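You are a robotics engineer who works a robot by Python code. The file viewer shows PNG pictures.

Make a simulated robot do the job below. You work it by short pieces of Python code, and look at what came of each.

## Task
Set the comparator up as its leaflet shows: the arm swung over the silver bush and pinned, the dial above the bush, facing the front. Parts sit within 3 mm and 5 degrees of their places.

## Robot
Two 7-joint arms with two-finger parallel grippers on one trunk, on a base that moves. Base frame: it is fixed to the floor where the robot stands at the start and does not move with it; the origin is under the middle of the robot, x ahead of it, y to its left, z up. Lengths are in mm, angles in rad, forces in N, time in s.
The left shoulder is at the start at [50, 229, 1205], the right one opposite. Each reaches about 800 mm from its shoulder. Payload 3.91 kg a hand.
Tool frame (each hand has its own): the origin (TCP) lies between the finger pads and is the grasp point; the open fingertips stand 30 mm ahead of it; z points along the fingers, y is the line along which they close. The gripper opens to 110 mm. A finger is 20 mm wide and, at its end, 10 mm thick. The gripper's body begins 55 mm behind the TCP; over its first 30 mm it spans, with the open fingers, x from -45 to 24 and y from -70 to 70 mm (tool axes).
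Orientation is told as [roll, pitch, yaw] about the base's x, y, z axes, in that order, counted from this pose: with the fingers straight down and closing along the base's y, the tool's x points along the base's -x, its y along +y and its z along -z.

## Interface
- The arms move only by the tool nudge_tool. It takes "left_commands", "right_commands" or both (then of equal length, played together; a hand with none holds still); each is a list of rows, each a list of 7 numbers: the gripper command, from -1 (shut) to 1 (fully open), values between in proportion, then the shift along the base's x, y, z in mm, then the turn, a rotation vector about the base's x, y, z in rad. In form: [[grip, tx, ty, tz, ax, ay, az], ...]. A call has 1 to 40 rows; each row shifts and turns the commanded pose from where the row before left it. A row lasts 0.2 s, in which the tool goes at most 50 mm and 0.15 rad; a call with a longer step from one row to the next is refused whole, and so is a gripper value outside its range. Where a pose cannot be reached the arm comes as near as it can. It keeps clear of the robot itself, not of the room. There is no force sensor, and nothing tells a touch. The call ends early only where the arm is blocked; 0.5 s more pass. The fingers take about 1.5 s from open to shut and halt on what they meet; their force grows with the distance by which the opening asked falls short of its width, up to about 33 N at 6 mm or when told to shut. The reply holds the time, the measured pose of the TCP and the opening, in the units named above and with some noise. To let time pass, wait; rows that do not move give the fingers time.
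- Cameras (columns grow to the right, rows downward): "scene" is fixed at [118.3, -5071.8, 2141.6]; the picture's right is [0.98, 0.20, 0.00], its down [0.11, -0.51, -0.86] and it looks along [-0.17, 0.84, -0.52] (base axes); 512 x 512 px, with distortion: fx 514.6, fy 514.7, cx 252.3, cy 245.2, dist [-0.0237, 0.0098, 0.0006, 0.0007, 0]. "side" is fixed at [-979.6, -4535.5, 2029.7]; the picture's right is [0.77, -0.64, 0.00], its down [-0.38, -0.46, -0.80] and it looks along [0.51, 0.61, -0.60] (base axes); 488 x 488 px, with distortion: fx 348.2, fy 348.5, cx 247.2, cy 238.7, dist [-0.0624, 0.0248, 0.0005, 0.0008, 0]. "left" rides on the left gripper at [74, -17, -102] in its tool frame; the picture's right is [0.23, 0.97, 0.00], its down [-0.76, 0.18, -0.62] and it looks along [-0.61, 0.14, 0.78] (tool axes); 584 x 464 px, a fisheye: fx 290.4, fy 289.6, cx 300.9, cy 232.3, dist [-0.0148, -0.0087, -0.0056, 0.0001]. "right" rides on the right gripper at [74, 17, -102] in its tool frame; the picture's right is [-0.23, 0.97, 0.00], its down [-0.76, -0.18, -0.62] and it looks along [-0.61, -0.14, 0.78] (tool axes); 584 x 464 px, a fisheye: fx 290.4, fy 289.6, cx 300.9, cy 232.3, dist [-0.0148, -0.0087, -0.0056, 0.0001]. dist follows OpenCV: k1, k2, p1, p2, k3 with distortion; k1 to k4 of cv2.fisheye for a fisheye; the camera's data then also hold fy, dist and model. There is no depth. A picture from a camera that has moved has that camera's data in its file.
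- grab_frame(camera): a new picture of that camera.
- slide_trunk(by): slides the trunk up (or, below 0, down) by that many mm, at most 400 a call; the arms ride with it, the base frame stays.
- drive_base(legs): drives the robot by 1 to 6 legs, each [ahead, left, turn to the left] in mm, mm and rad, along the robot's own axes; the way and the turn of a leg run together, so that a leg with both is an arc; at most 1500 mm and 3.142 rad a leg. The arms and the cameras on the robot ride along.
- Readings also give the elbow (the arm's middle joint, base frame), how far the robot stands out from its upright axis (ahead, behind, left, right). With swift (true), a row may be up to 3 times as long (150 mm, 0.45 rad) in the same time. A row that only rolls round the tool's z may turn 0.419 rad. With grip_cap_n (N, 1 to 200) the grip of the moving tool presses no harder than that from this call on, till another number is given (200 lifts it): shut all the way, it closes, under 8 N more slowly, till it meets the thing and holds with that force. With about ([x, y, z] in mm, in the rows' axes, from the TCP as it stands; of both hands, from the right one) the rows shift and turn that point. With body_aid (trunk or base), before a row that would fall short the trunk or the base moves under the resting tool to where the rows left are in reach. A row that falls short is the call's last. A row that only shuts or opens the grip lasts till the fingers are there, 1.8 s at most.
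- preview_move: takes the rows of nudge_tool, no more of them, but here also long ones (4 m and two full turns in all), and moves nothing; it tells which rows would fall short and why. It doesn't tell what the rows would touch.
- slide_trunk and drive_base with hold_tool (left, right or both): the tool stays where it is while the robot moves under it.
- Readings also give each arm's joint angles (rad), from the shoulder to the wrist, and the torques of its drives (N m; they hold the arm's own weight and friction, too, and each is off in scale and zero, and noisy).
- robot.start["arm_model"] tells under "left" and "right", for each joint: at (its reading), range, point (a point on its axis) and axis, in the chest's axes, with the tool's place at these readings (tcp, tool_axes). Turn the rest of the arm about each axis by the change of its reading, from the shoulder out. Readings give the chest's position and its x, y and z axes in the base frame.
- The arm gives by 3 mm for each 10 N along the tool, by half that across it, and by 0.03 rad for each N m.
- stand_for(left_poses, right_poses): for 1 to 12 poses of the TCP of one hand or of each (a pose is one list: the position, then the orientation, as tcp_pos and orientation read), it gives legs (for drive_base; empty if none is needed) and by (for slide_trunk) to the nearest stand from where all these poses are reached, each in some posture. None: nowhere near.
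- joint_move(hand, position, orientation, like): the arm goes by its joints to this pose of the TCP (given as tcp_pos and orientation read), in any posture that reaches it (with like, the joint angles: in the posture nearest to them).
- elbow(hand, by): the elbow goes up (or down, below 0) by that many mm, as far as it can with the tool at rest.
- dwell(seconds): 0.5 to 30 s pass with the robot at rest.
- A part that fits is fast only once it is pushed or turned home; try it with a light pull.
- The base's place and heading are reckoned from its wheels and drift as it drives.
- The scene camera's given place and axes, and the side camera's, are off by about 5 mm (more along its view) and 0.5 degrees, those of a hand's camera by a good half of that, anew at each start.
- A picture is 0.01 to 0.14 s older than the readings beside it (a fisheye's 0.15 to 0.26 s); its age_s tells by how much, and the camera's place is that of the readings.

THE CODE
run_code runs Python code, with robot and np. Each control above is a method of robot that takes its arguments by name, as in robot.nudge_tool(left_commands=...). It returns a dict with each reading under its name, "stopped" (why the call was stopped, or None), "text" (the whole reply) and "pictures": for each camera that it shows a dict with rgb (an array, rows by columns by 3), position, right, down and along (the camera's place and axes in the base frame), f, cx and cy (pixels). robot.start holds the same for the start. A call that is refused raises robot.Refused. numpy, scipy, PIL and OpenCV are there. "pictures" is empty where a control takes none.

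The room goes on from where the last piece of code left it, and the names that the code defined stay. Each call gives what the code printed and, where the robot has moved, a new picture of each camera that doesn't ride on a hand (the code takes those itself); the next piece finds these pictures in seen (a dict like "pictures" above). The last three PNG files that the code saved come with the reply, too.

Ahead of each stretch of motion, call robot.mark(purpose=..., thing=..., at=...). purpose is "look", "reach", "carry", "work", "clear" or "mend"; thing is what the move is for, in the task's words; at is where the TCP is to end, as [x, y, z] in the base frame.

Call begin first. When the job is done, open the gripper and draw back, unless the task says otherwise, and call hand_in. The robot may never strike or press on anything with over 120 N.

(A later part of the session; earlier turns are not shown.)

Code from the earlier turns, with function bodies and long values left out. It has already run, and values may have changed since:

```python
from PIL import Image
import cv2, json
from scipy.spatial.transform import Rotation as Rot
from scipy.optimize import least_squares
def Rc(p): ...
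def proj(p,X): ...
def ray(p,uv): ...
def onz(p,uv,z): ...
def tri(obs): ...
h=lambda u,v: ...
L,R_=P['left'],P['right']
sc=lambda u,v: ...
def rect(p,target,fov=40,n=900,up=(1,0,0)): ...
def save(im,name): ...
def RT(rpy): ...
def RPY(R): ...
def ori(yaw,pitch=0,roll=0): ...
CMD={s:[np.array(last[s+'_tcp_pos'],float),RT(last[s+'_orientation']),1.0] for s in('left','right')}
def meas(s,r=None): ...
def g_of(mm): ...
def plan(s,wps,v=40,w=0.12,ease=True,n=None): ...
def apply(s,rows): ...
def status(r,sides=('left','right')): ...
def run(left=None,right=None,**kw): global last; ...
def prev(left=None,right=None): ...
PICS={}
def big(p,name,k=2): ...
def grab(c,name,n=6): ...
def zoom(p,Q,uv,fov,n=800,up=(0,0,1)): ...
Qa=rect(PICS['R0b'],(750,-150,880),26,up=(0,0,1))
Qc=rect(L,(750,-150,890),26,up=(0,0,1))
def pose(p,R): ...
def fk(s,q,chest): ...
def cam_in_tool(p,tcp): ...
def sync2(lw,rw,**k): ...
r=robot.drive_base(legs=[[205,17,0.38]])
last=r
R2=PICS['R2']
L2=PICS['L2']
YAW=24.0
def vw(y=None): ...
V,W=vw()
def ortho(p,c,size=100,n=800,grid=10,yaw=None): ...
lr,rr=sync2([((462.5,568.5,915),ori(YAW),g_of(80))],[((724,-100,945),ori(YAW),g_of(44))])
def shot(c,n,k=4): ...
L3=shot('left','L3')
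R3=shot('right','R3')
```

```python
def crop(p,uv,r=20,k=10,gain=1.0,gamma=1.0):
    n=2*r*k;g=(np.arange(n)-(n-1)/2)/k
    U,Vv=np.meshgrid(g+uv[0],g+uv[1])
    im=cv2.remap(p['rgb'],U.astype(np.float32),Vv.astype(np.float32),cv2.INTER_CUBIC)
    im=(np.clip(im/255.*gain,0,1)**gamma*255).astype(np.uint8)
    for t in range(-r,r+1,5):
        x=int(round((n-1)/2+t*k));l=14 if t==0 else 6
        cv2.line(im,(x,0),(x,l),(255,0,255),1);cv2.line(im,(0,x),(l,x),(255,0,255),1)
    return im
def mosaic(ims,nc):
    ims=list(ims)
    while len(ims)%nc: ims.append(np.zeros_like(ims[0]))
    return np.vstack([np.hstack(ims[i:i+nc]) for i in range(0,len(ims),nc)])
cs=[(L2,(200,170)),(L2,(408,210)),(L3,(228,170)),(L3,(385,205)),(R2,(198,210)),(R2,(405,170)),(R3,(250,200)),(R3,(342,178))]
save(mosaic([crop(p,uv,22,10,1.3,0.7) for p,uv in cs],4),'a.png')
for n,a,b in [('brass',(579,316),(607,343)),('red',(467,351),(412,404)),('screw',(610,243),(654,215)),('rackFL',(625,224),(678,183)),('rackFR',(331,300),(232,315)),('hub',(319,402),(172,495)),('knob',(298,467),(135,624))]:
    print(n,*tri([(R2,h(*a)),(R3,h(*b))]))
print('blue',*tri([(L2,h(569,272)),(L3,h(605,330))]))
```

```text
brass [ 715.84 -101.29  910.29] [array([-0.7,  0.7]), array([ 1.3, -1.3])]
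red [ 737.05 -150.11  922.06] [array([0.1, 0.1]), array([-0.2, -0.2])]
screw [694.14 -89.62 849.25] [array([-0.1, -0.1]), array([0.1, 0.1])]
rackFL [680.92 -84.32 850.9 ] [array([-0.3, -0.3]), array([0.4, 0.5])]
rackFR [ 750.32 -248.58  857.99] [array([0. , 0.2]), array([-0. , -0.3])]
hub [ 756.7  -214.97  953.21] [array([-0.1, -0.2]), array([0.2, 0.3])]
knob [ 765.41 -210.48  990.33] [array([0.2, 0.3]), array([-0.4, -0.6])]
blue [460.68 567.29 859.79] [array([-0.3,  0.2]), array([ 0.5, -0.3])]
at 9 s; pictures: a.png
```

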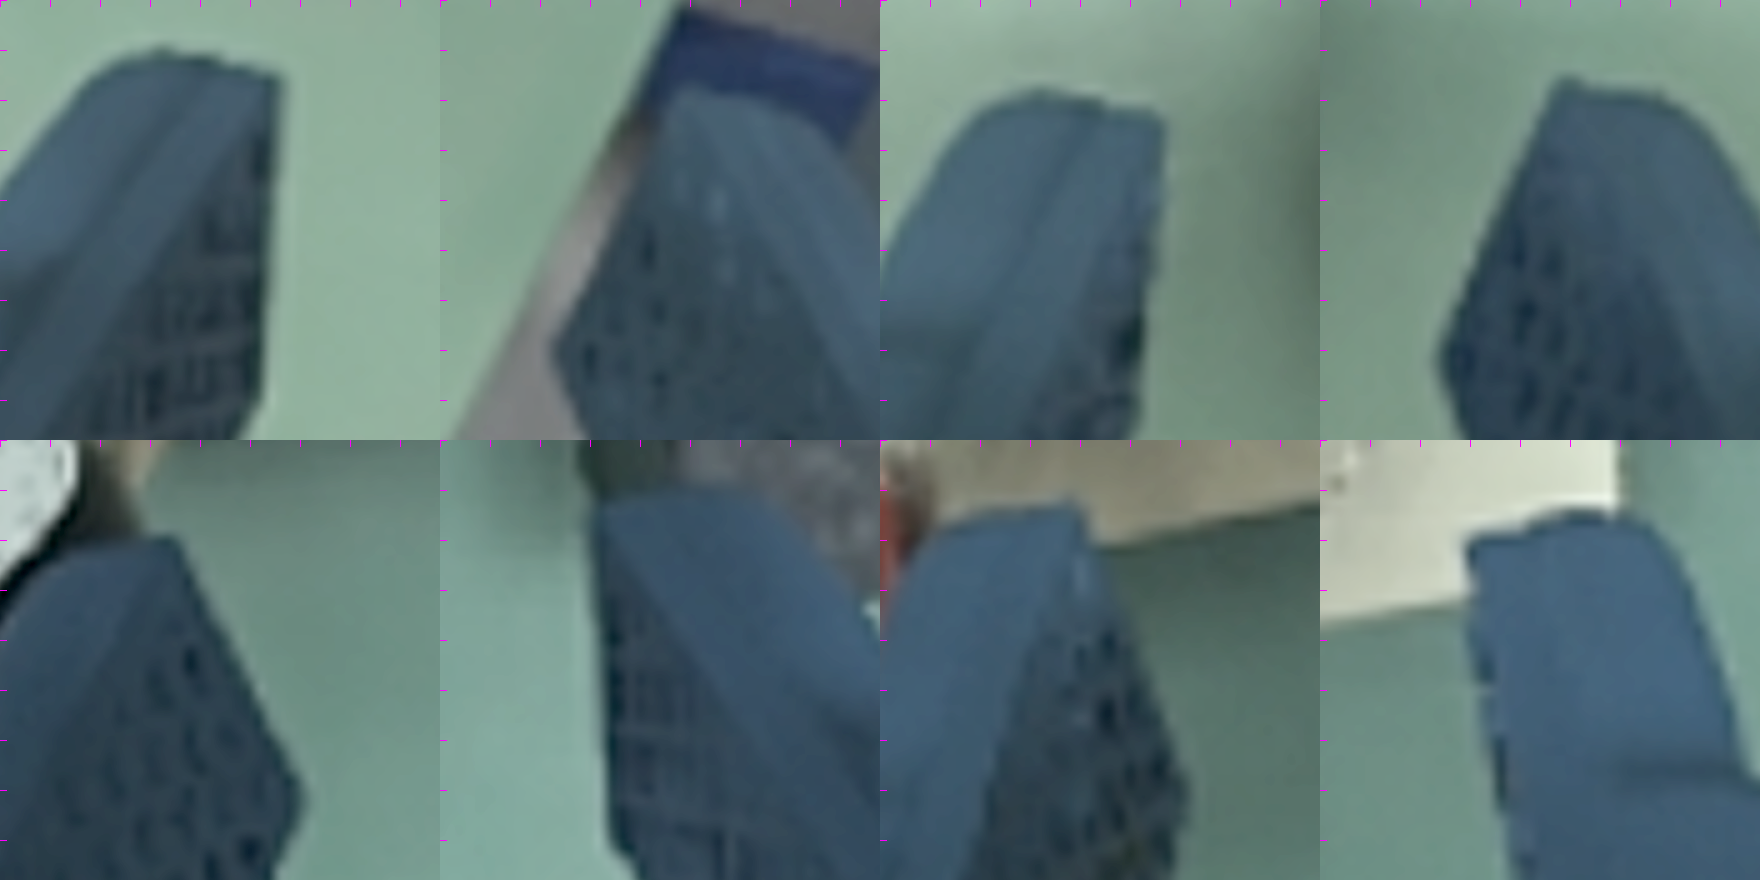

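```python
import time
L0=L;R0p=PICS['R0b'];L1=PICS['L1']
PICS['L0']['cam']='left';PICS['R0']=R0p
PRE={'L0','R0','L1'}
NOM={'left':(np.array([74.,-17,-102]),Rot.from_euler('xyz',[-38.54,0,76.9],degrees=True).as_matrix()),
     'right':(np.array([74.,17,-102]),Rot.from_euler('xyz',[-38.54,0,103.1],degrees=True).as_matrix())}
class Prob:
    def __init__(s): s.v={};s.p0={};s.sig={}
    def add(s,n,val,sig,prior=None):
        s.v[n]=np.atleast_1d(np.array(val,float));s.p0[n]=np.atleast_1d(np.array(val if prior is None else prior,float));s.sig[n]=np.ones(len(s.v[n]))*np.array(sig,float)
    def solve(s,fun,names=None,fs=0.5,it=30):
        names=names or list(s.v);idx=np.cumsum([0]+[len(s.v[n]) for n in names])
        def un(x):
            d=dict(s.v)
            for i,n in enumerate(names):d[n]=x[idx[i]:idx[i+1]]
            return d
        def f(x):
            d=un(x);r=fun(d)
            r=np.sign(r)*np.sqrt(2*np.log1p(r*r/2/2.25))*1.5
            return np.r_[r,np.concatenate([(d[n]-s.p0[n])/s.sig[n] for n in names])]
        x0=np.concatenate([s.v[n] for n in names])
        o=least_squares(f,x0,x_scale='jac',max_nfev=it);s.v=un(o.x)
        C=np.linalg.pinv(o.jac.T@o.jac);sd=np.sqrt(np.diag(C));s.sd={n:sd[idx[i]:idx[i+1]] for i,n in enumerate(names)}
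        return o
    def show(s,names=None):
        for n in names or s.sd:print(n,s.v[n],'+-',s.sd.get(n))
def rv(d):return Rot.from_rotvec(np.radians(d)).as_matrix()
def mount(d,c):
    m=d['m'+c];t,R=NOM[c];return t+m[:3],rv(m[3:])@R      # camera in tool frame (columns = camera axes)
def toolpose(d,n):
    p=PICS[n];t,R=NOM[p['cam']];Rt=Rc(p).T@R.T;pt=np.array(p['position'])-Rt@t
    e=d.get('e'+n,np.zeros(6));pt=pt+e[:3];Rt=rv(e[3:])@Rt
    if n in PRE:
        D=rv([0,0,d['drift'][2]]);c=np.array([600,100,0.]);pt=D@(pt-c)+c+np.r_[d['drift'][:2],0];Rt=D@Rt
    return pt,Rt
def cam(d,n):
    p=PICS[n];pt,Rt=toolpose(d,n);t,R=mount(d,p['cam']);M=Rt@R
    q=dict(p);q['position']=pt+Rt@t;q['right'],q['down'],q['along']=M.T;return q
def toolcam(d,c,p=None):
    t,R=mount(d,c);q=dict(p or PICS['L0']);q['position']=t;q['right'],q['down'],q['along']=R.T;return q
FO=[('left',1,-55,(206.35,155.65)),('left',-1,-55,(204.25,188.05)),('left',1,55,(409.65,196.85)),('left',-1,55,(397.25,222.55)),('left',1,-40,(234.75,159.75)),('left',1,40,(387.05,190.85)),('left',-1,40,(374.75,218.85)),
('right',1,-55,(193.55,197.75)),('right',-1,-55,(206.55,224.05)),('right',1,55,(397.85,154.55)),('right',-1,55,(400.05,188.55)),('right',1,-22,(248.05,183.95)),('right',-1,-22,(259.05,213.05)),('right',1,22,(334.45,165.95))]
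def viaQ(Q,p,uv):return tuple(proj(p,np.array(Q['position'])+ray(Q,uv)*300)[0])
OBS={
'colcap':{'L0':h(487,420),'R0':h(1013,351)},'tail':{'L0':h(509,365),'R0':h(1017,299)},
'tip':{'L0':h(447,525),'R2':h(1118,452)},
'blue':{'L0':h(911,338),'R0':h(1158,201),'L2':h(569,272),'L3':h(605,330)},
'pFR':{'L0':h(286,316),'R0':h(723,326),'R2':h(788,40)},'pFL':{'L0':h(565,243),'R0':h(966,192)},
'pBL':{'L0':h(599,401),'R2':h(1138,303),'L2':h(76,250)},'pBR':{'R0':h(803,441),'R3':h(969,366)},
'lBL':{'L0':h(674,504),'R0':h(1049,396),'L1':h(1024,73),'L2':h(189,441),'L3':h(97,540)},'lBR':{'R0':h(768,537),'R2':h(668,505)},
'tFR':{'L0':h(47,323),'R2':h(72,143)},
'brass':{'R0':viaQ(Qa,R0p,(299,480)),'L0':viaQ(Qc,L0,(371,527)),'R2':h(579,316),'R3':h(607,343)},
'red':{'R0':viaQ(Qa,R0p,(453,382)),'L0':viaQ(Qc,L0,(439,403)),'R2':h(467,351),'R3':h(412,404)},
'hub':{'R0':viaQ(Qa,R0p,(652,238)),'L0':viaQ(Qc,L0,(540,236)),'R2':h(319,402),'R3':h(172,495)},
'screw':{'R0':viaQ(Qa,R0p,(277,638)),'L0':viaQ(Qc,L0,(397,673)),'R2':h(610,243),'R3':h(654,215)},
'rFL':{'R0':viaQ(Qa,R0p,(270,683)),'L0':viaQ(Qc,L0,(410,708)),'R2':h(625,224),'R3':h(678,183)},
'rFR':{'R0':viaQ(Qa,R0p,(732,455)),'L0':viaQ(Qc,L0,(607,420)),'R2':h(331,300),'R3':h(232,315)},
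'rBL':{'R0':viaQ(Qa,R0p,(184,555)),'R2':h(643,319)},
'knob':{'L0':viaQ(Qc,L0,(517,148)),'R2':h(298,467),'R3':h(135,624)},
'seat':{'R2':h(949,194),'R3':h(1150,177)}}
B=Prob()
for c in NOM:B.add('m'+c,np.zeros(6),[2,2,2,.3,.3,.3])
B.add('drift',[0,0,0],[10,10,1]);B.add('fing',[9,30,0],[2,0.7,0.5])
for n in['L0','R0','L1','L2','R2','L3','R3']:B.add('e'+n,np.zeros(6),[.7,.7,.7,.1,.1,.1])
for k,o in OBS.items():B.add(k,tri([(PICS[n],uv) for n,uv in o.items()])[0],300)
def fres(d):
    return np.concatenate([(proj(toolcam(d,c),[sx*d['fing'][0],y+np.sign(y)*d['fing'][2],d['fing'][1]])[0]-uv)/0.5 for c,sx,y,uv in FO])
def pres(d):
    cs={n:cam(d,n) for n in PICS if 'e'+n in d}
    return np.concatenate([(proj(cs[n],d[k])[0]-uv)/(0.5 if k!='seat' else 2) for k,o in OBS.items() for n,uv in o.items()])
o=B.solve(lambda d:np.r_[fres(d),pres(d)]);B.show()
print(fres(B.v)*.5)
for k,o in OBS.items():print(k,{n:np.round(proj(cam(B.v,n),B.v[k])[0]-uv,1).tolist() for n,uv in o.items()})
```

```text
mleft [ 0.2  -4.66 -0.09 -0.16 -0.15  0.36] +- [0.5  0.39 0.82 0.12 0.17 0.1 ]
mright [ 0.03  3.74  0.36  0.11 -0.1   0.01] +- [0.51 0.41 0.83 0.12 0.16 0.1 ]
drift [-5.77 -0.09 -0.14] +- [1.32 1.08 0.14]
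fing [ 9.59 29.35  0.66] +- [0.11 0.62 0.21]
eL0 [ 0.67 -0.04  0.09 -0.03 -0.06 -0.03] +- [0.64 0.66 0.63 0.09 0.09 0.09]
eR0 [ 0.04 -0.08 -0.26 -0.05  0.02 -0.03] +- [0.65 0.67 0.66 0.09 0.09 0.09]
eL1 [-0.74  0.12 -0.21 -0.01  0.07  0.06] +- [0.67 0.68 0.68 0.1  0.1  0.1 ]
eL2 [ 0.07 -0.11  0.11  0.   -0.03 -0.03] +- [0.58 0.59 0.65 0.09 0.09 0.09]
eR2 [ 0.23 -0.43  0.04  0.01 -0.01  0.02] +- [0.55 0.53 0.58 0.09 0.09 0.08]
eL3 [-0.01  0.56 -0.01  0.01 -0.01  0.07] +- [0.58 0.57 0.63 0.1  0.1  0.09]
eR3 [-0.26 -0.02  0.25  0.02 -0.01 -0.01] +- [0.56 0.53 0.62 0.09 0.1  0.09]
colcap [ 550.19  185.85 1012.29] +- [1.45 1.16 1.86]
tail [511.87 194.41 998.51] +- [1.33 1.19 1.93]
tip [ 668.    161.62 1003.97] +- [0.95 1.18 1.24]
blue [462.64 563.21 861.53] +- [1.06 0.96 2.57]
pFR [559.95 -32.24 884.49] +- [0.85 0.78 1.79]
pFL [456.32 215.35 882.23] +- [1.25 1.34 2.7 ]
pBL [597.46 274.98 888.35] +- [1.03 1.07 1.38]
pBR [704.33  33.03 885.09] +- [1.09 1.54 2.  ]
lBL [733.31 390.9  853.72] +- [1.46 0.95 1.46]
lBR [866.98  -7.99 859.93] +- [6.25 2.19 6.74]
tFR [ 636.66 -513.29  829.69] +- [1.72 5.48 4.62]
brass [718.3  -97.88 903.19] +- [1.21 0.6  2.15]
red [ 738.16 -147.87  918.62] +- [1.66 0.81 2.46]
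hub [ 755.91 -212.5   952.88] +- [1.5  1.21 1.73]
screw [690.54 -87.71 859.58] +- [0.92 0.64 2.02]
rFL [678.8  -82.1  854.97] +- [0.87 0.66 1.95]
rFR [ 750.56 -247.16  855.64] +- [1.6  1.59 2.68]
rBL [734.43 -58.78 852.41] +- [2.23 1.   4.2 ]
knob [ 764.7  -207.78  990.21] +- [1.53 1.16 1.42]
seat [603.24  60.96 908.62] +- [1.72 5.57 5.79]
[-0.08 -0.2   0.18 -0.67  0.58 -0.08 -0.19  0.88 -0.01  0.15 -0.37  0.02 -0.42 -0.15 -0.13 -0.25  0.2   0.15  0.19  0.45 -0.09 -1.53  0.01  0.05
  0.11  0.19 -0.02 -0.07]
colcap {'L0': [-0.0, 0.2], 'R0': [-0.0, -0.2]}
tail {'L0': [-0.0, 0.1], 'R0': [-0.0, -0.2]}
tip {'L0': [-0.0, -0.3], 'R2': [0.0, 0.2]}
blue {'L0': [-0.0, 0.0], 'R0': [0.0, 0.0], 'L2': [-0.1, 0.1], 'L3': [0.0, -0.1]}
pFR {'L0': [0.0, -1.0], 'R0': [2.1, 0.8], 'R2': [-0.1, -0.1]}
pFL {'L0': [-0.0, 0.2], 'R0': [-0.0, -0.2]}
pBL {'L0': [0.0, 1.0], 'R2': [0.0, -0.1], 'L2': [0.1, -0.3]}
pBR {'R0': [-0.0, -0.1], 'R3': [0.0, 0.0]}
lBL {'L0': [-0.7, -0.1], 'R0': [-0.5, 0.2], 'L1': [1.2, -0.4], 'L2': [-0.2, 0.3], 'L3': [0.3, 0.3]}
lBR {'R0': [-0.4, -0.3], 'R2': [0.1, 0.2]}
tFR {'L0': [-1.1, -0.0], 'R2': [0.3, 0.1]}
brass {'R0': [0.1, 0.3], 'L0': [0.3, 0.5], 'R2': [-0.3, 0.8], 'R3': [0.1, -0.6]}
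red {'R0': [0.3, 0.1], 'L0': [0.2, -0.3], 'R2': [0.2, 0.1], 'R3': [-0.2, -0.0]}
hub {'R0': [-0.2, -0.5], 'L0': [0.4, -0.4], 'R2': [-0.2, -0.5], 'R3': [0.0, 0.6]}
screw {'R0': [-0.6, -0.1], 'L0': [-0.2, -0.3], 'R2': [-0.1, -0.1], 'R3': [0.2, 0.2]}
rFL {'R0': [0.5, 0.4], 'L0': [0.2, -0.0], 'R2': [-0.2, -0.7], 'R3': [-0.0, 0.2]}
rFR {'R0': [-0.1, -0.1], 'L0': [0.0, 0.5], 'R2': [-0.1, -0.1], 'R3': [0.1, -0.0]}
rBL {'R0': [-0.0, -0.0], 'R2': [0.0, 0.0]}
knob {'L0': [-0.0, 0.4], 'R2': [0.3, 0.3], 'R3': [-0.2, -0.2]}
seat {'R2': [-0.0, -0.2], 'R3': [-0.0, 0.2]}
at 9 s; pictures: none, as the robot has not moved
```

```python
from scipy.ndimage import map_coordinates, gaussian_filter
def circ(c,r,a0=0,a1=360,n=48,R=None):
    a=np.radians(np.linspace(a0,a1,n,endpoint=(a1-a0)<360));P=np.stack([np.cos(a),np.sin(a),0*a],1)*r;T=np.stack([-np.sin(a),np.cos(a),0*a],1)
    if R is not None:P=P@R.T;T=T@R.T
    return np.array(c)+P,T
def seg(a,b,n=20,m=0.06):
    a=np.array(a,float);b=np.array(b,float);t=np.linspace(m,1-m,n)[:,None];return a+t*(b-a),np.tile((b-a)/np.linalg.norm(b-a),(n,1))
def facing(c,o):return np.degrees(np.arctan2(o[1]-c[1],o[0]-c[0]))
def near(c,r,o,half=75,n=20):a=facing(c,o);return circ(c,r,a-half,a+half,n)
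def far(c,r,o,half=75,n=20):a=facing(c,o)+180;return circ(c,r,a-half,a+half,n)
def sil(a,b,r,o,n=10):
    a=np.array(a,float);b=np.array(b,float);ax=(b-a)/np.linalg.norm(b-a);e=o-a;e=e-ax*(e@ax);D=np.linalg.norm(e);e/=D;s=np.cross(ax,e)
    cs=r/D;sn=np.sqrt(1-cs*cs)
    A=seg(a+r*(cs*e+sn*s),b+r*(cs*e+sn*s),n,0);B_=seg(b+r*(cs*e-sn*s),a+r*(cs*e-sn*s),n,0)
    return np.vstack([A[0],B_[0]]),np.vstack([A[1],B_[1]])
def gripmask(n,d):
    p=PICS[n];c=p['cam'];m=np.zeros(p['rgb'].shape[:2],np.uint8);tc=toolcam(d,c,p);o=p.get('open',110)/2
    body=[(255,498),(470,538),(720,575),(990,598),(1168,800),(1168,928),(100,928),(150,560)] if c=='left' else [(222,604),(480,580),(720,545),(965,497),(1040,560),(1100,928),(100,928)]
    cv2.fillPoly(m,[np.int32(np.array(body)/2)],1)
    for s in(-1,1):
        for z0,z1,t0,t1,w0,w1 in[(30,10,10,13,10,10),(12,-60,19,30,11,14)]:
            P=[[sx*w,s*(o+t),z] for sx in(-1,1) for z,tt,w in((z0,t0,w0),(z1,t1,w1)) for t in(0,tt)]
            cv2.fillConvexPoly(m,cv2.convexHull(np.int32(proj(tc,P))),1)
    yy,xx=np.mgrid[:m.shape[0],:m.shape[1]];m[np.hypot(xx-p['cx'],yy-p['cy'])>303]=1
    return cv2.dilate(m,np.ones((5,5),np.uint8))
def detect(p,uv,nr,rng,mask=None,thr=2.0,pol=0):
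    if 'sm' not in p:p['sm']=gaussian_filter(p['rgb'].astype(float),(0.6,0.6,0))
    t=np.arange(-rng-0.5,rng+0.51,0.1);tg=np.stack([-nr[:,1],nr[:,0]],1);prof=0
    for k in(-1,0,1):
        X=uv[:,None]+t[None,:,None]*nr[:,None]+k*0.7*tg[:,None]
        prof=prof+np.stack([map_coordinates(p['sm'][...,c],[X[...,1],X[...,0]],order=3,prefilter=False,mode='nearest') for c in range(3)],-1)/3
    g=prof[:,10:]-prof[:,:-10];G=np.linalg.norm(g,axis=2)/np.sqrt(3) if not pol else pol*g.mean(2);tt=t[5:-5]
    i=G.argmax(1);ok=(i>0)&(i<len(tt)-1)&(G.max(1)>thr)
    ii=np.clip(i,1,len(tt)-2);ar=np.arange(len(i));den=G[ar,ii-1]-2*G[ar,ii]+G[ar,ii+1]
    off=tt[ii]+0.05*(G[ar,ii-1]-G[ar,ii+1])/np.where(np.abs(den)<1e-9,-1,den)
    H,Wd=p['rgb'].shape[:2];ok&=(uv[:,0]>3)&(uv[:,0]<Wd-4)&(uv[:,1]>3)&(uv[:,1]<H-4)
    if mask is not None:ok&=mask[np.clip(uv[:,1].astype(int),0,H-1),np.clip(uv[:,0].astype(int),0,Wd-1)]==0
    return uv+off[:,None]*nr,ok
class Edges:
    """curves(d,n,o)-> {name:(pts,tangents[,opts])}"""
    def __init__(s,curves,names,camf=None,sig=0.35):s.c=curves;s.names=names;s.cam=camf or cam;s.sig=sig
    def find(s,d,rng=2):
        s.o={}
        for n in s.names:
            q=s.cam(d,n);m=gripmask(n,d);s.o[n]={}
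            for k,cv in s.c(d,n,q['position']).items():
                P,T=cv[:2];op=cv[2] if len(cv)>2 else {}
                uv=proj(q,P);t=proj(q,P+T*0.1)-uv;t/=np.linalg.norm(t,axis=1)[:,None];nr=np.stack([-t[:,1],t[:,0]],1)
                e,ok=detect(PICS[n],uv,nr,min(rng,op.get('rng',9)),None if op.get('nomask') else m,op.get('thr',2),op.get('pol',0));s.o[n][k]=(e,nr,ok,op.get('w',1))
    def res(s,d,split=False):
        out={}
        for n in s.names:
            q=s.cam(d,n);C=s.c(d,n,q['position']);ks=list(s.o[n]);UV=proj(q,np.vstack([C[k][0] for k in ks]));i=0
            for k in ks:
                e,nr,ok,w=s.o[n][k];uv=UV[i:i+len(e)];i+=len(e);out[n,k]=((uv-e)*nr).sum(1)[ok]*(1 if split else w/s.sig)
        return out if split else np.concatenate(list(out.values()))
    def report(s,d):
        r=s.res(d,True)
        for n in s.names:print(n,' '.join(f'{k}:{len(v)}/{np.median(v):+.2f}/{np.median(np.abs(v)):.2f}' for (m,k),v in r.items() if m==n and len(v)))
    def draw(s,d,n,uv=None,r=None,k=2,gamma=1.0):
        p=PICS[n];q=s.cam(d,n)
        if uv is None:im=np.array(Image.fromarray(p['rgb']).resize((1168,928),Image.BICUBIC));f=lambda x:x*2+0.5
        else:im=crop(p,uv,r,k,1,gamma);f=lambda x:(x-np.array(uv))*k+(2*r*k-1)/2
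        for kk,cv in s.c(d,n,q['position']).items():
            e,nr,ok,w=s.o[n][kk]
            for x in f(proj(q,cv[0])):cv2.circle(im,tuple(np.int32(np.round(x)).tolist()),1,(255,0,255),-1)
            for x in f(e[ok]):cv2.circle(im,tuple(np.int32(np.round(x)).tolist()),1,(0,255,0),-1)
        return im
def rectc(c,yaw,a,b,z):
    v,w=vw(yaw);c=np.r_[c[:2],z];return {'FL':c-a/2*v+b/2*w,'FR':c-a/2*v-b/2*w,'BL':c+a/2*v+b/2*w,'BR':c+a/2*v-b/2*w}
B.add('zt',[850],20);B.add('plate',[580,122,23.5,156,268,885],30);B.add('rack',[742.5,-153,23.5,60,180,855],30)
B.add('blue2',[462.6,563.2,862,27,8.7],10);B.add('brass2',[718,-98,903,7.5],10);B.add('seat2',[603.5,63,902,20,8.6],20)
def scene(d,n,o):
    C={};zt=d['zt'][0];pl=d['plate'];T=rectc(pl,*pl[2:]);Bo=rectc(pl,*pl[2:5],zt);rk=rectc(d['rack'],*d['rack'][2:]);v,w=vw(pl[2])
    for a,b,nn in(('FL','FR',-v),('FR','BR',-w),('BR','BL',v),('BL','FL',w)):
        vis=(o-T[a])@nn>15
        if n not in('L1','L3'):C['p'+a+b]=seg(T[a],T[b],16)+({'w':0.4 if vis else 1},)
        if vis and n not in('L1','L3'):C['pb'+a+b]=seg(Bo[a],Bo[b],16)+({'w':0.7},)
        if n[0]=='R' and (o-rk[a])@nn<0:C['r'+a+b]=seg(rk[a],rk[b],10)
        elif n[0]=='R':C['r'+a+b]=seg(rk[a],rk[b],10)+({'w':0.4},)
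    b=d['blue2']
    if n[0]=='L' and n!='L1':
        C['blueo']=circ(b[:3],b[3],n=32);C['bluei']=circ(b[:3],b[4],n=16);C['blueb']=near(np.r_[b[:2],zt],b[3],o,45,10)
    b=d['brass2']
    if n in('R0','R2','R3'):
        C['brs']=sil(np.r_[b[:2],b[2]-30],np.r_[b[:2],b[2]-4],b[3],o,6);C['brt']=far(b[:3]-[0,0,1.2],b[3],o,70,10)
    s=d['seat2']
    if n in('R2','R3'):C['seato']=circ(s[:3],s[3],n=32);C['seati']=circ(s[:3],s[4],n=16)
    return C
E=Edges(scene,['L0','R0','L2','R2','L3','R3'])
for n in('L0','R0','L1','L2','R2'):PICS[n]['open']=110
for rng in(3,2,1.5):
    E.find(B.v,rng);B.solve(lambda d:np.r_[fres(d),pres(d)*0.7,E.res(d)],it=8)
B.show([n for n in B.v if n not in OBS]);E.report(B.v)
save(E.draw(B.v,'R2'),'a.png');save(E.draw(B.v,'R3'),'b.png');save(E.draw(B.v,'R0'),'c.png')
```

```text
mleft [-0.2  -4.56 -0.16 -0.12  0.02  0.37] +- [0.47 0.32 0.79 0.09 0.14 0.09]
mright [ 0.12  3.58  0.11  0.05 -0.07 -0.02] +- [0.47 0.32 0.81 0.09 0.12 0.09]
drift [-4.5   0.06 -0.15] +- [0.94 0.87 0.1 ]
fing [ 9.6  29.47  0.7 ] +- [0.11 0.63 0.21]
eL0 [ 0.71 -0.01  0.33 -0.05 -0.07  0.04] +- [0.62 0.63 0.53 0.09 0.09 0.08]
eR0 [-0.16  0.02 -0.19 -0.13  0.03 -0.05] +- [0.62 0.64 0.57 0.08 0.09 0.08]
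eL1 [-0.57 -0.01 -0.26 -0.02  0.06  0.04] +- [0.68 0.68 0.68 0.1  0.1  0.1 ]
eL2 [-0.03 -0.33 -0.1   0.03 -0.   -0.08] +- [0.52 0.5  0.56 0.09 0.09 0.08]
eR2 [ 0.15 -0.25  0.55  0.01  0.    0.05] +- [0.51 0.49 0.45 0.07 0.08 0.07]
eL3 [-0.    0.44 -0.76 -0.02  0.02  0.04] +- [0.51 0.51 0.47 0.1  0.09 0.09]
eR3 [-0.11  0.14  0.44  0.1   0.01 -0.02] +- [0.51 0.5  0.45 0.08 0.09 0.07]
zt [850.45] +- [0.99]
plate [578.76 120.82  23.48 156.78 268.98 889.4 ] +- [0.6  0.48 0.09 0.3  0.39 0.96]
rack [ 741.07 -152.99   23.51   59.39  179.51  856.61] +- [0.88 0.59 0.12 0.33 0.81 1.34]
blue2 [461.67 562.02 863.74  26.67   8.25] +- [0.62 0.63 0.99 0.1  0.06]
brass2 [719.95 -97.27 898.5    7.92] +- [1.05 0.52 1.9  0.1 ]
seat2 [602.8   65.48 903.85  19.89   8.36] +- [0.59 0.63 1.11 0.09 0.11]
L0 pFLFR:16/-0.02/0.07 pbFLFR:16/-0.25/0.27 pFRBR:2/+0.27/0.27 pBRBL:10/-0.15/0.15 pBLFL:6/+1.19/1.22 pbBLFL:15/-0.07/0.36 blueo:32/+0.03/0.09 bluei:16/+0.33/0.33 blueb:10/+0.12/0.12
R0 pFLFR:16/-0.26/0.26 pbFLFR:14/-0.05/0.19 rFLFR:10/-0.02/0.06 pFRBR:16/-0.12/0.13 rFRBR:8/+0.08/0.11 pBRBL:5/-0.11/0.23 rBRBL:10/-0.05/0.08 pBLFL:11/-0.10/0.15 rBLFL:10/-0.24/0.24 brs:12/+0.08/0.18 brt:2/+0.29/0.29
L2 pBRBL:2/-0.16/0.16 pBLFL:4/-0.54/0.54 pbBLFL:8/+0.11/0.14 blueo:32/-0.02/0.13 bluei:16/-0.05/0.09 blueb:8/-0.08/0.08
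R2 pFLFR:10/+0.14/0.14 rFLFR:10/+0.06/0.09 pFRBR:14/+0.58/0.58 pbFRBR:16/-0.05/0.09 rFRBR:8/+0.08/0.14 pBRBL:13/+0.09/0.09 rBRBL:8/+0.05/0.10 pBLFL:5/-0.09/0.09 rBLFL:10/-0.05/0.22 brs:8/+0.00/0.38 brt:10/+0.04/0.24 seato:32/+0.02/0.10 seati:16/-0.07/0.16
L3 blueo:32/-0.01/0.18 bluei:16/-0.06/0.27 blueb:10/-0.03/0.05
R3 rFLFR:10/-0.01/0.07 pFRBR:12/+0.04/0.53 pbFRBR:13/+0.00/0.06 rFRBR:5/+0.02/0.02 pBRBL:7/+0.04/0.11 rBRBL:6/+0.10/0.11 rBLFL:9/+0.06/0.23 brs:7/+0.16/0.18 brt:10/-0.16/0.42 seato:12/-0.04/0.07 seati:1/-0.02/0.02
at 9 s; pictures: a.png, b.png, c.png
```

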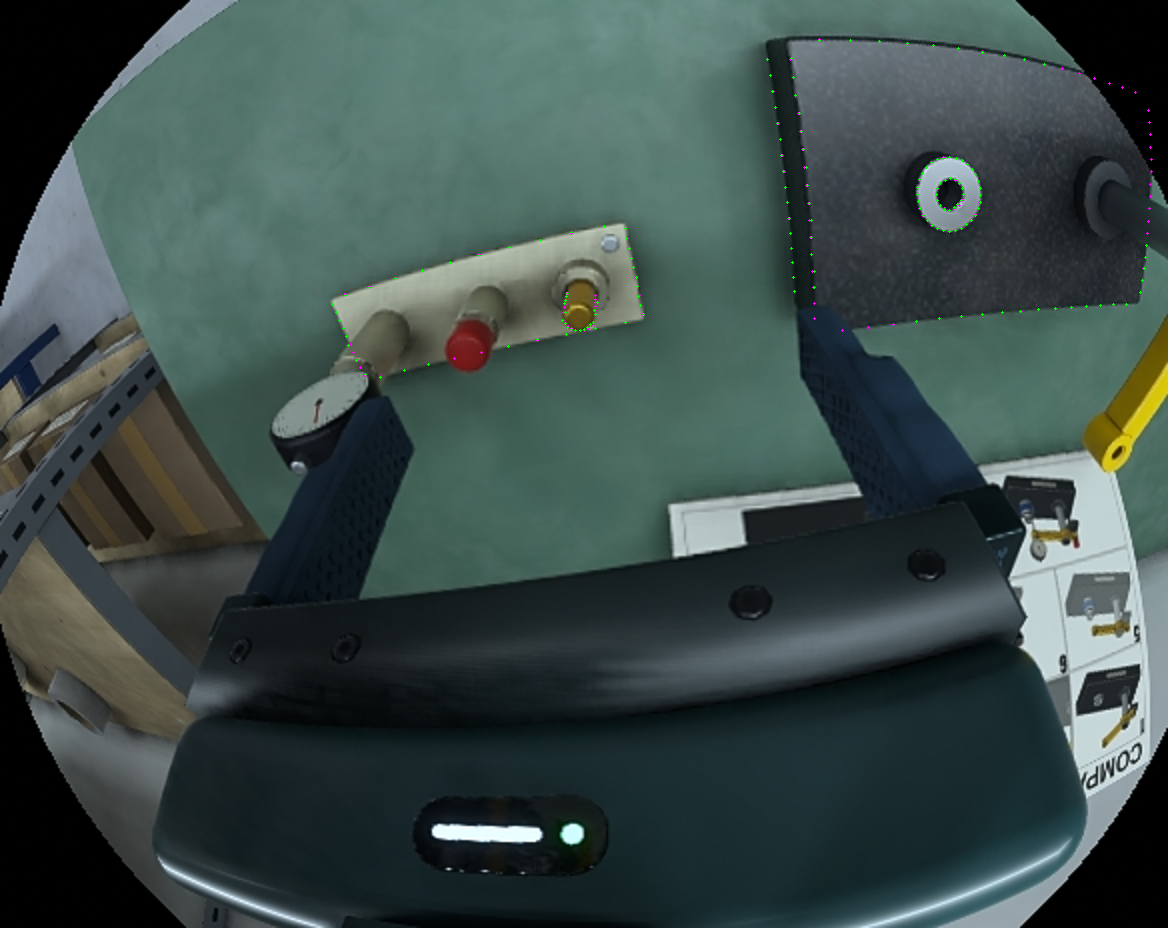

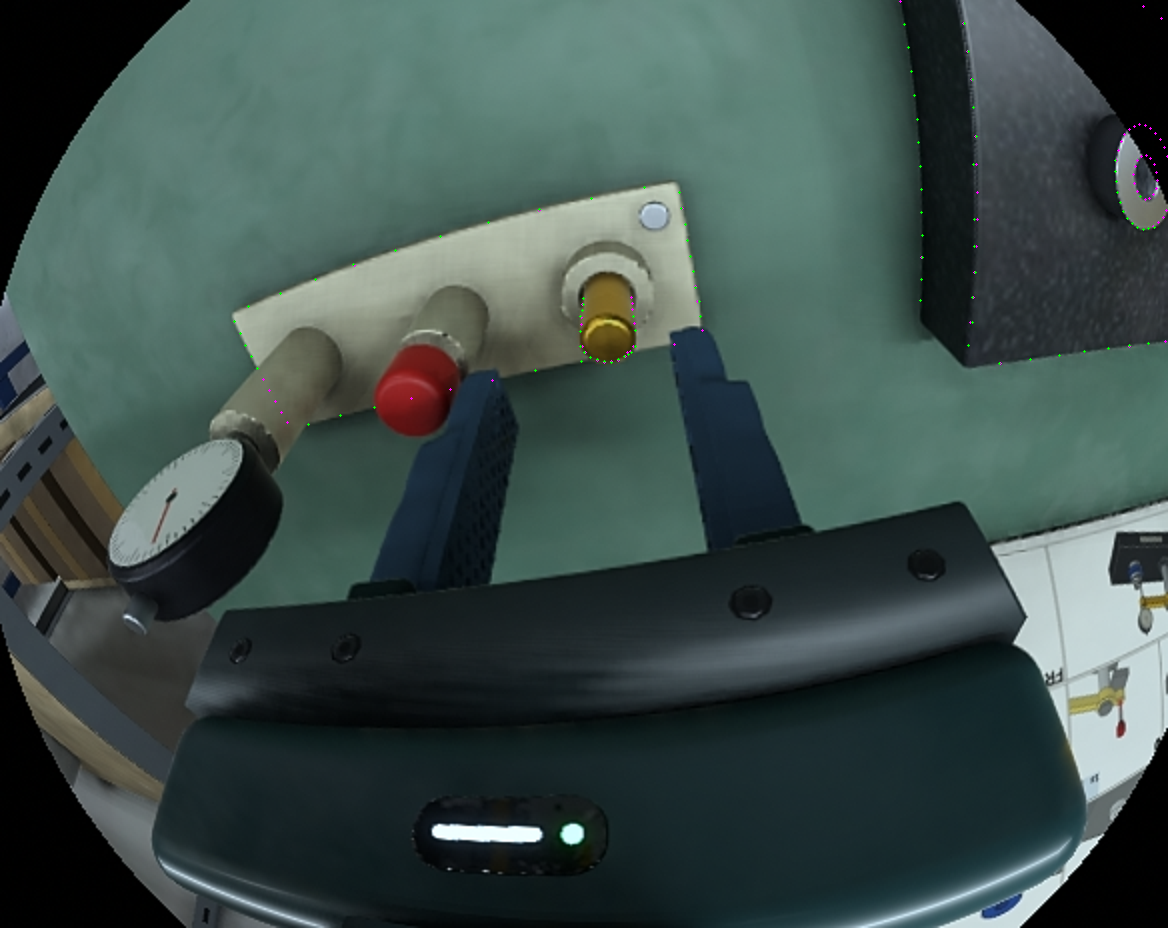

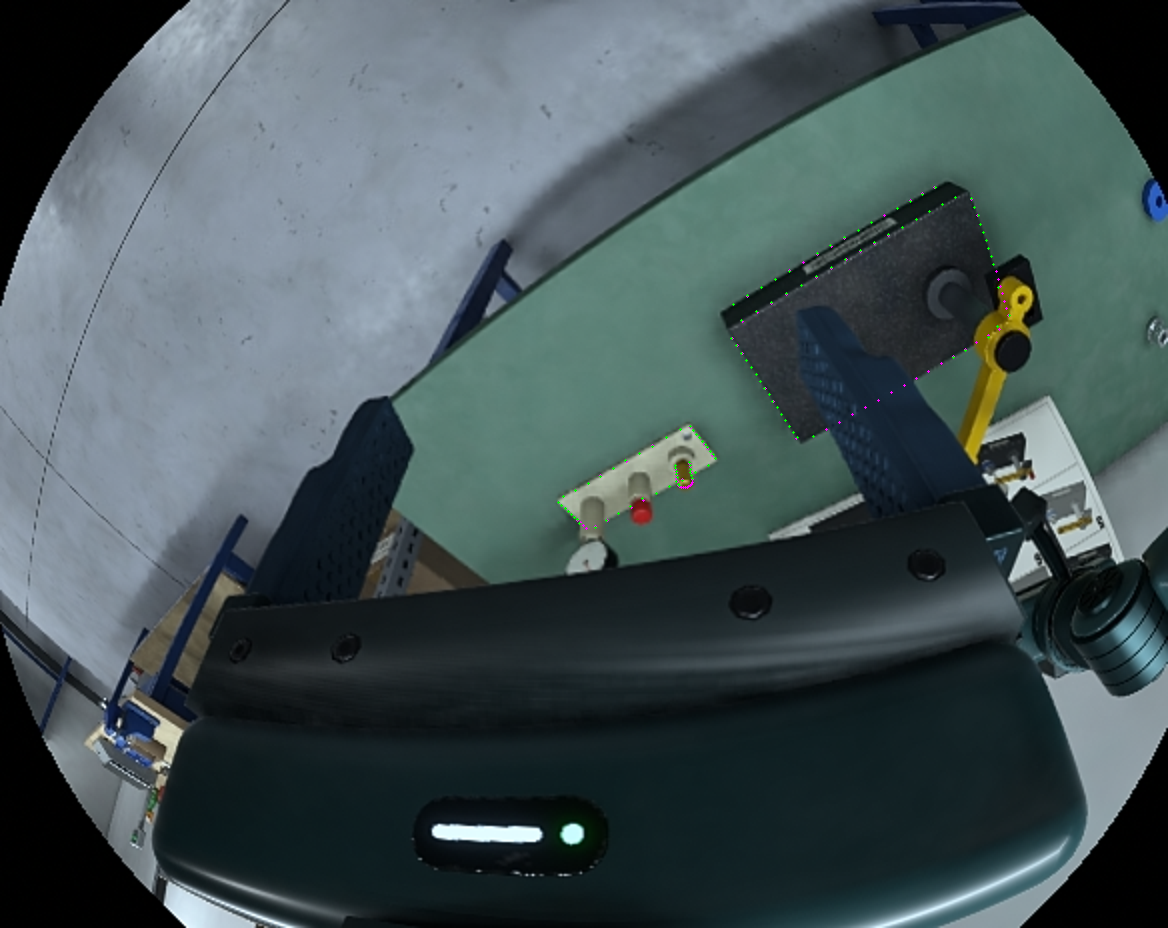

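```python
YAW=23.5;V,W=vw()
def bias(n,d=None):
    pt,Rt=toolpose(d or B.v,n);c=PICS[n]['cmd'];return pt-c[0],np.degrees(Rot.from_matrix(Rt@c[1].T).as_rotvec())
print(bias('L3'),bias('R3'))
robot.mark(purpose='reach',thing='brass pin and blue ring',at=[719,-97,911])
lt=np.array([461.7,562.0,883.0])-bias('L3')[0];rt=np.array([719.5,-97.4,911.0])-bias('R3')[0]
lr,rr=sync2([(lt+[0,0,16],None,None),(lt,None,None)],[(rt+[0,0,20],None,g_of(34)),(rt,None,g_of(34))],v=14)
run(lr,rr)
L4=shot('left','L4');R4=shot('right','R4')
def addpic(n):B.add('e'+n,np.zeros(6),[.7,.7,.7,.1,.1,.1])
addpic('L4');addpic('R4')
E.names+=['L4','R4']
_scene=scene
def scene2(d,n,o):
    return _scene(d,{'L4':'L3','R4':'R3'}.get(n,n),o)
E.c=scene2
for rng in(3,1.5):
    E.find(B.v,rng);B.solve(lambda d:np.r_[fres(d),pres(d)*0.7,E.res(d)],it=6)
B.show([n for n in B.v if n not in OBS]);E.report(B.v)
def intool(n,X,d=None):
    pt,Rt=toolpose(d or B.v,n);return Rt.T@(np.array(X)-pt)
print('ring in tool',intool('L4',B.v['blue2'][:3]),'pin',intool('R4',B.v['brass2'][:3]))
save(np.hstack([E.draw(B.v,'L4',(302,195),110,4),E.draw(B.v,'R4',(300,180),73,6)[:876,:876].repeat(1,0)[np.r_[0:876,872:876]]]),'a.png')
```

```text
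(array([ 1.21, -0.39, -1.73]), array([0.25, 0.1 , 0.11])) (array([ 0.83, -0.99, -0.13]), array([-0.07,  0.03,  0.14]))
t 10.9 stopped None
left pos [462.9 561.7 884.3] rpy [ 0.23  0.   24.06] open 79.9 | err [ 2.41 -0.69 -0.43] [0.21 0.09 0.06]
   q [1.48, 1.1, -1.87, 1.66, 1.49, -1.2, 0.6] tq [9.85, 0.49, 6.5, -0.46, -0.06, 0.17, 0.02] elbow [186.9, 592.7, 1183.5]
right pos [718.6 -96.1 909.5] rpy [-0.    0.23 24.12] open 34.0 | err [-0.07  0.31 -1.63] [-0.09  0.21  0.12]
   q [1.64, 1.12, -2.0, 1.78, -1.62, 1.21, -2.51] tq [8.22, -0.95, 7.26, 1.39, -0.03, -0.06, 0.12] elbow [566.4, -330.0, 1206.6]
L4 cam in tool [  75.21  -16.93 -101.97] in cmd [  73.27  -19.03 -101.47]
R4 cam in tool [  73.28   15.65 -102.31] in cmd [  72.84   15.81 -100.97]
mleft [-0.07 -4.62 -0.08 -0.13 -0.04  0.34] +- [0.45 0.31 0.78 0.09 0.12 0.08]
mright [ 0.4   3.67  0.22  0.1  -0.16 -0.06] +- [0.45 0.3  0.8  0.09 0.11 0.08]
drift [-4.58 -0.01 -0.13] +- [0.89 0.83 0.09]
fing [ 9.62 29.45  0.7 ] +- [0.11 0.62 0.21]
eL0 [ 0.67 -0.11  0.27 -0.04 -0.06  0.03] +- [0.61 0.63 0.5  0.08 0.09 0.08]
eR0 [-0.12  0.11 -0.17 -0.09  0.06 -0.05] +- [0.62 0.64 0.56 0.07 0.09 0.08]
eL1 [-0.56  0.   -0.24 -0.02  0.05  0.04] +- [0.68 0.68 0.68 0.1  0.1  0.1 ]
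eL2 [-0.28 -0.42 -0.17  0.02  0.02 -0.06] +- [0.48 0.45 0.53 0.09 0.09 0.08]
eR2 [ 0.33 -0.24  0.63  0.03  0.    0.04] +- [0.46 0.42 0.41 0.07 0.08 0.06]
eL3 [-0.18  0.43 -0.83 -0.02  0.03  0.05] +- [0.41 0.41 0.41 0.1  0.09 0.09]
eR3 [ 0.25  0.22  0.55  0.1   0.01 -0.04] +- [0.42 0.41 0.38 0.07 0.09 0.06]
zt [850.49] +- [0.91]
plate [579.05 120.95  23.54 156.98 269.22 889.16] +- [0.53 0.41 0.08 0.27 0.36 0.89]
rack [ 741.63 -152.94   23.55   59.43  179.63  856.67] +- [0.75 0.49 0.11 0.29 0.72 1.18]
blue2 [461.54 562.03 863.64  26.69   8.25] +- [0.52 0.53 0.91 0.09 0.05]
brass2 [721.42 -96.94 895.95   8.19] +- [0.8  0.42 1.36 0.07]
seat2 [603.08  65.5  903.79  19.89   8.36] +- [0.53 0.6  1.05 0.08 0.11]
eL4 [ 0.58  0.22  0.22  0.01 -0.04 -0.  ] +- [0.42 0.41 0.39 0.1  0.1  0.1 ]
eR4 [-0.69 -0.2  -0.25 -0.05 -0.06  0.04] +- [0.43 0.4  0.38 0.07 0.09 0.07]
L0 pFLFR:16/+0.01/0.07 pbFLFR:16/-0.25/0.27 pFRBR:2/+0.20/0.20 pBRBL:10/-0.13/0.13 pBLFL:3/-0.73/1.18 pbBLFL:14/+0.05/0.31 blueo:32/+0.02/0.10 bluei:16/+0.32/0.32 blueb:10/+0.09/0.09
R0 pFLFR:16/-0.20/0.20 pbFLFR:14/-0.03/0.18 rFLFR:10/+0.09/0.09 pFRBR:16/-0.10/0.11 rFRBR:8/+0.04/0.07 pBRBL:5/-0.15/0.26 rBRBL:10/-0.18/0.19 pBLFL:11/-0.08/0.15 rBLFL:10/-0.24/0.24 brs:12/+0.22/0.22 brt:8/+1.48/1.48
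L2 pBRBL:2/-0.12/0.12 pBLFL:4/-0.40/0.40 pbBLFL:8/+0.10/0.13 blueo:32/-0.01/0.13 bluei:16/-0.05/0.09 blueb:7/-0.08/0.08
R2 pFLFR:10/+0.13/0.13 rFLFR:10/+0.07/0.10 pFRBR:14/+0.65/0.65 pbFRBR:16/-0.09/0.12 rFRBR:8/+0.07/0.13 pBRBL:13/+0.08/0.08 rBRBL:8/+0.03/0.10 pBLFL:5/-0.07/0.09 rBLFL:10/-0.03/0.22 brs:10/-0.06/0.69 brt:10/+0.08/0.38 seato:32/+0.01/0.10 seati:16/-0.07/0.16
L3 blueo:32/+0.01/0.19 bluei:16/-0.07/0.27 blueb:10/-0.03/0.05
R3 rFLFR:10/-0.07/0.08 pFRBR:13/+0.20/0.72 pbFRBR:13/-0.04/0.08 rFRBR:5/-0.00/0.02 pBRBL:7/+0.06/0.13 rBRBL:6/+0.11/0.13 rBLFL:9/+0.03/0.19 brs:9/+0.28/0.42 brt:10/-0.22/0.35 seato:12/-0.04/0.08 seati:1/-0.02/0.02
L4 blueo:32/-0.02/0.19 bluei:16/+0.15/0.38 blueb:10/+0.06/0.11
R4 rFLFR:10/+0.02/0.08 pFRBR:11/-0.18/0.81 pbFRBR:14/+0.04/0.05 rFRBR:6/+0.04/0.05 pBRBL:5/+0.02/0.11 rBRBL:3/+0.01/0.08 rBLFL:5/-0.06/0.11 brs:12/-0.09/0.39 brt:2/-0.44/0.44
ring in tool [ 0.34  0.61 20.76] pin [-2.26 -0.6  13.62]
at 11 s; pictures: scene, side, a.png
```

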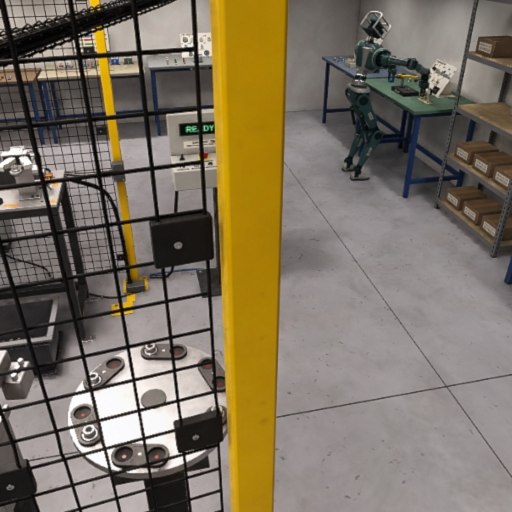

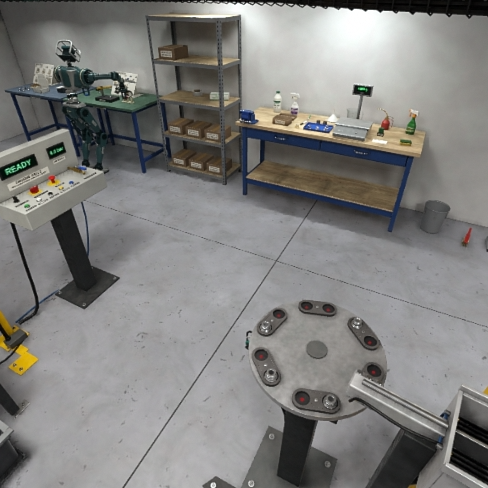

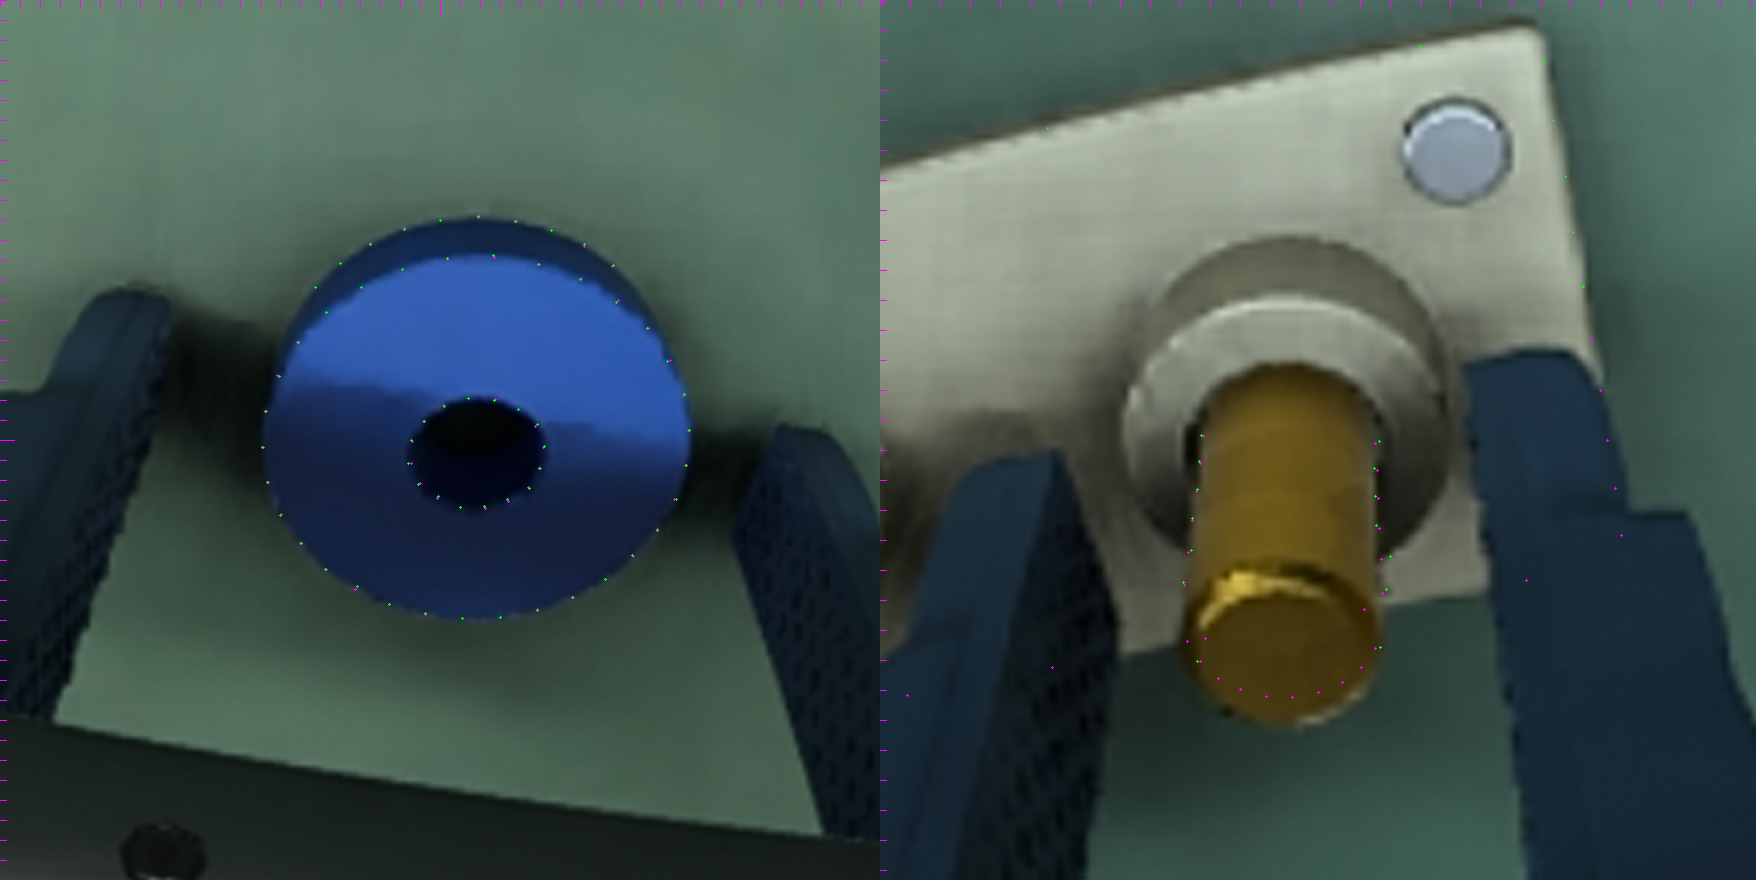

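```python
B.add('brass2',[718.5,-97.8,904,7.6],10);B.add('sock',[718.5,-97.8,868,15],10)
def scene3(d,n,o):
    C=scene2(d,n,o)
    if n in('R2','R3','R4'):
        s=d['sock'];b=d['brass2']
        C['sockb']=near(np.r_[s[:2],d['rack'][5]],s[3],o,60,14);C['sockt']=near(s[:3],s[3],o,100,20)
        C['brs']=sil(np.r_[b[:2],b[2]-26],np.r_[b[:2],b[2]-4],b[3],o,6)+({'nomask':1},);C['brt']=far(b[:3]-[0,0,1.5],b[3],o,70,10)+({'nomask':1},)
    return C
E.c=scene3
for rng in(5,3,1.5):
    E.find(B.v,rng);B.solve(lambda d:np.r_[pres(d)*0.7,E.res(d)],['brass2','sock'],it=10)
B.show()
print('pin',intool('R4',B.v['brass2'][:3]),intool('R4',B.v['sock'][:3]))
save(np.hstack([E.draw(B.v,n,tuple(proj(cam(B.v,n),B.v['brass2'][:3]-[0,0,20])[0]),r,k) for n,r,k in(('R2',25,12),('R3',50,6),('R4',50,6))]),'a.png')
```

```text
brass2 [717.96 -97.64 904.28   7.65] +- [0.29 0.06 0.5  0.05]
sock [718.35 -97.59 871.33  15.08] +- [0.1  0.04 0.19 0.06]
pin [1.22 0.17 5.3 ] [ 0.74  0.08 38.25]
at 11 s; pictures: a.png
```

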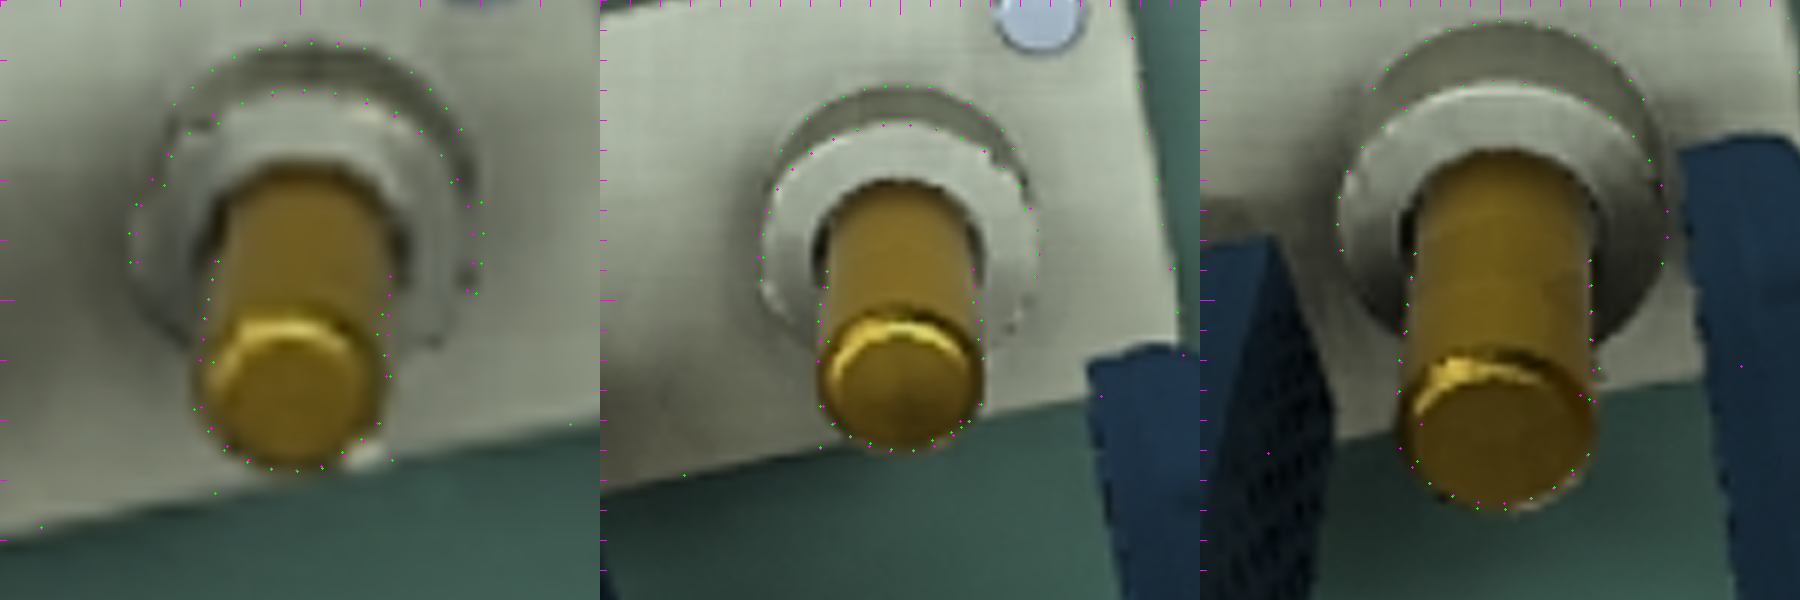

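```python
robot.mark(purpose='reach',thing='brass pin and blue ring',at=[719,-97,910])
run([[-1,0,0,0,0,0,0]],[[-1,0,0,0,0,0,0]])
L5=shot('left','L5');R5=shot('right','R5')
save(np.hstack([crop(L5,(302,195),110,4),crop(R5,(300,180),55,8)]),'a.png')
```

```text
t 12.1 stopped None
left pos [462.9 561.9 884.2] rpy [ 0.23  0.   24.06] open 53.2 | err [ 2.41 -0.49 -0.53] [0.21 0.09 0.06]
   q [1.48, 1.1, -1.87, 1.66, 1.49, -1.2, 0.6] tq [10.38, 0.95, 6.6, -0.27, 0.04, 0.09, -0.04] elbow [186.9, 592.7, 1183.5]
right pos [718.6 -96.1 909.5] rpy [-0.    0.23 24.12] open 14.2 | err [-0.07  0.31 -1.63] [-0.09  0.21  0.12]
   q [1.64, 1.12, -2.0, 1.78, -1.62, 1.21, -2.51] tq [8.6, -0.71, 6.96, 0.94, -0.08, -0.01, 0.07] elbow [566.4, -330.0, 1206.6]
L5 cam in tool [  75.08  -16.88 -102.17] in cmd [  73.05  -18.8  -101.57]
R5 cam in tool [  73.28   15.65 -102.21] in cmd [  72.84   15.81 -100.87]
at 12 s; pictures: scene, side, a.png
```

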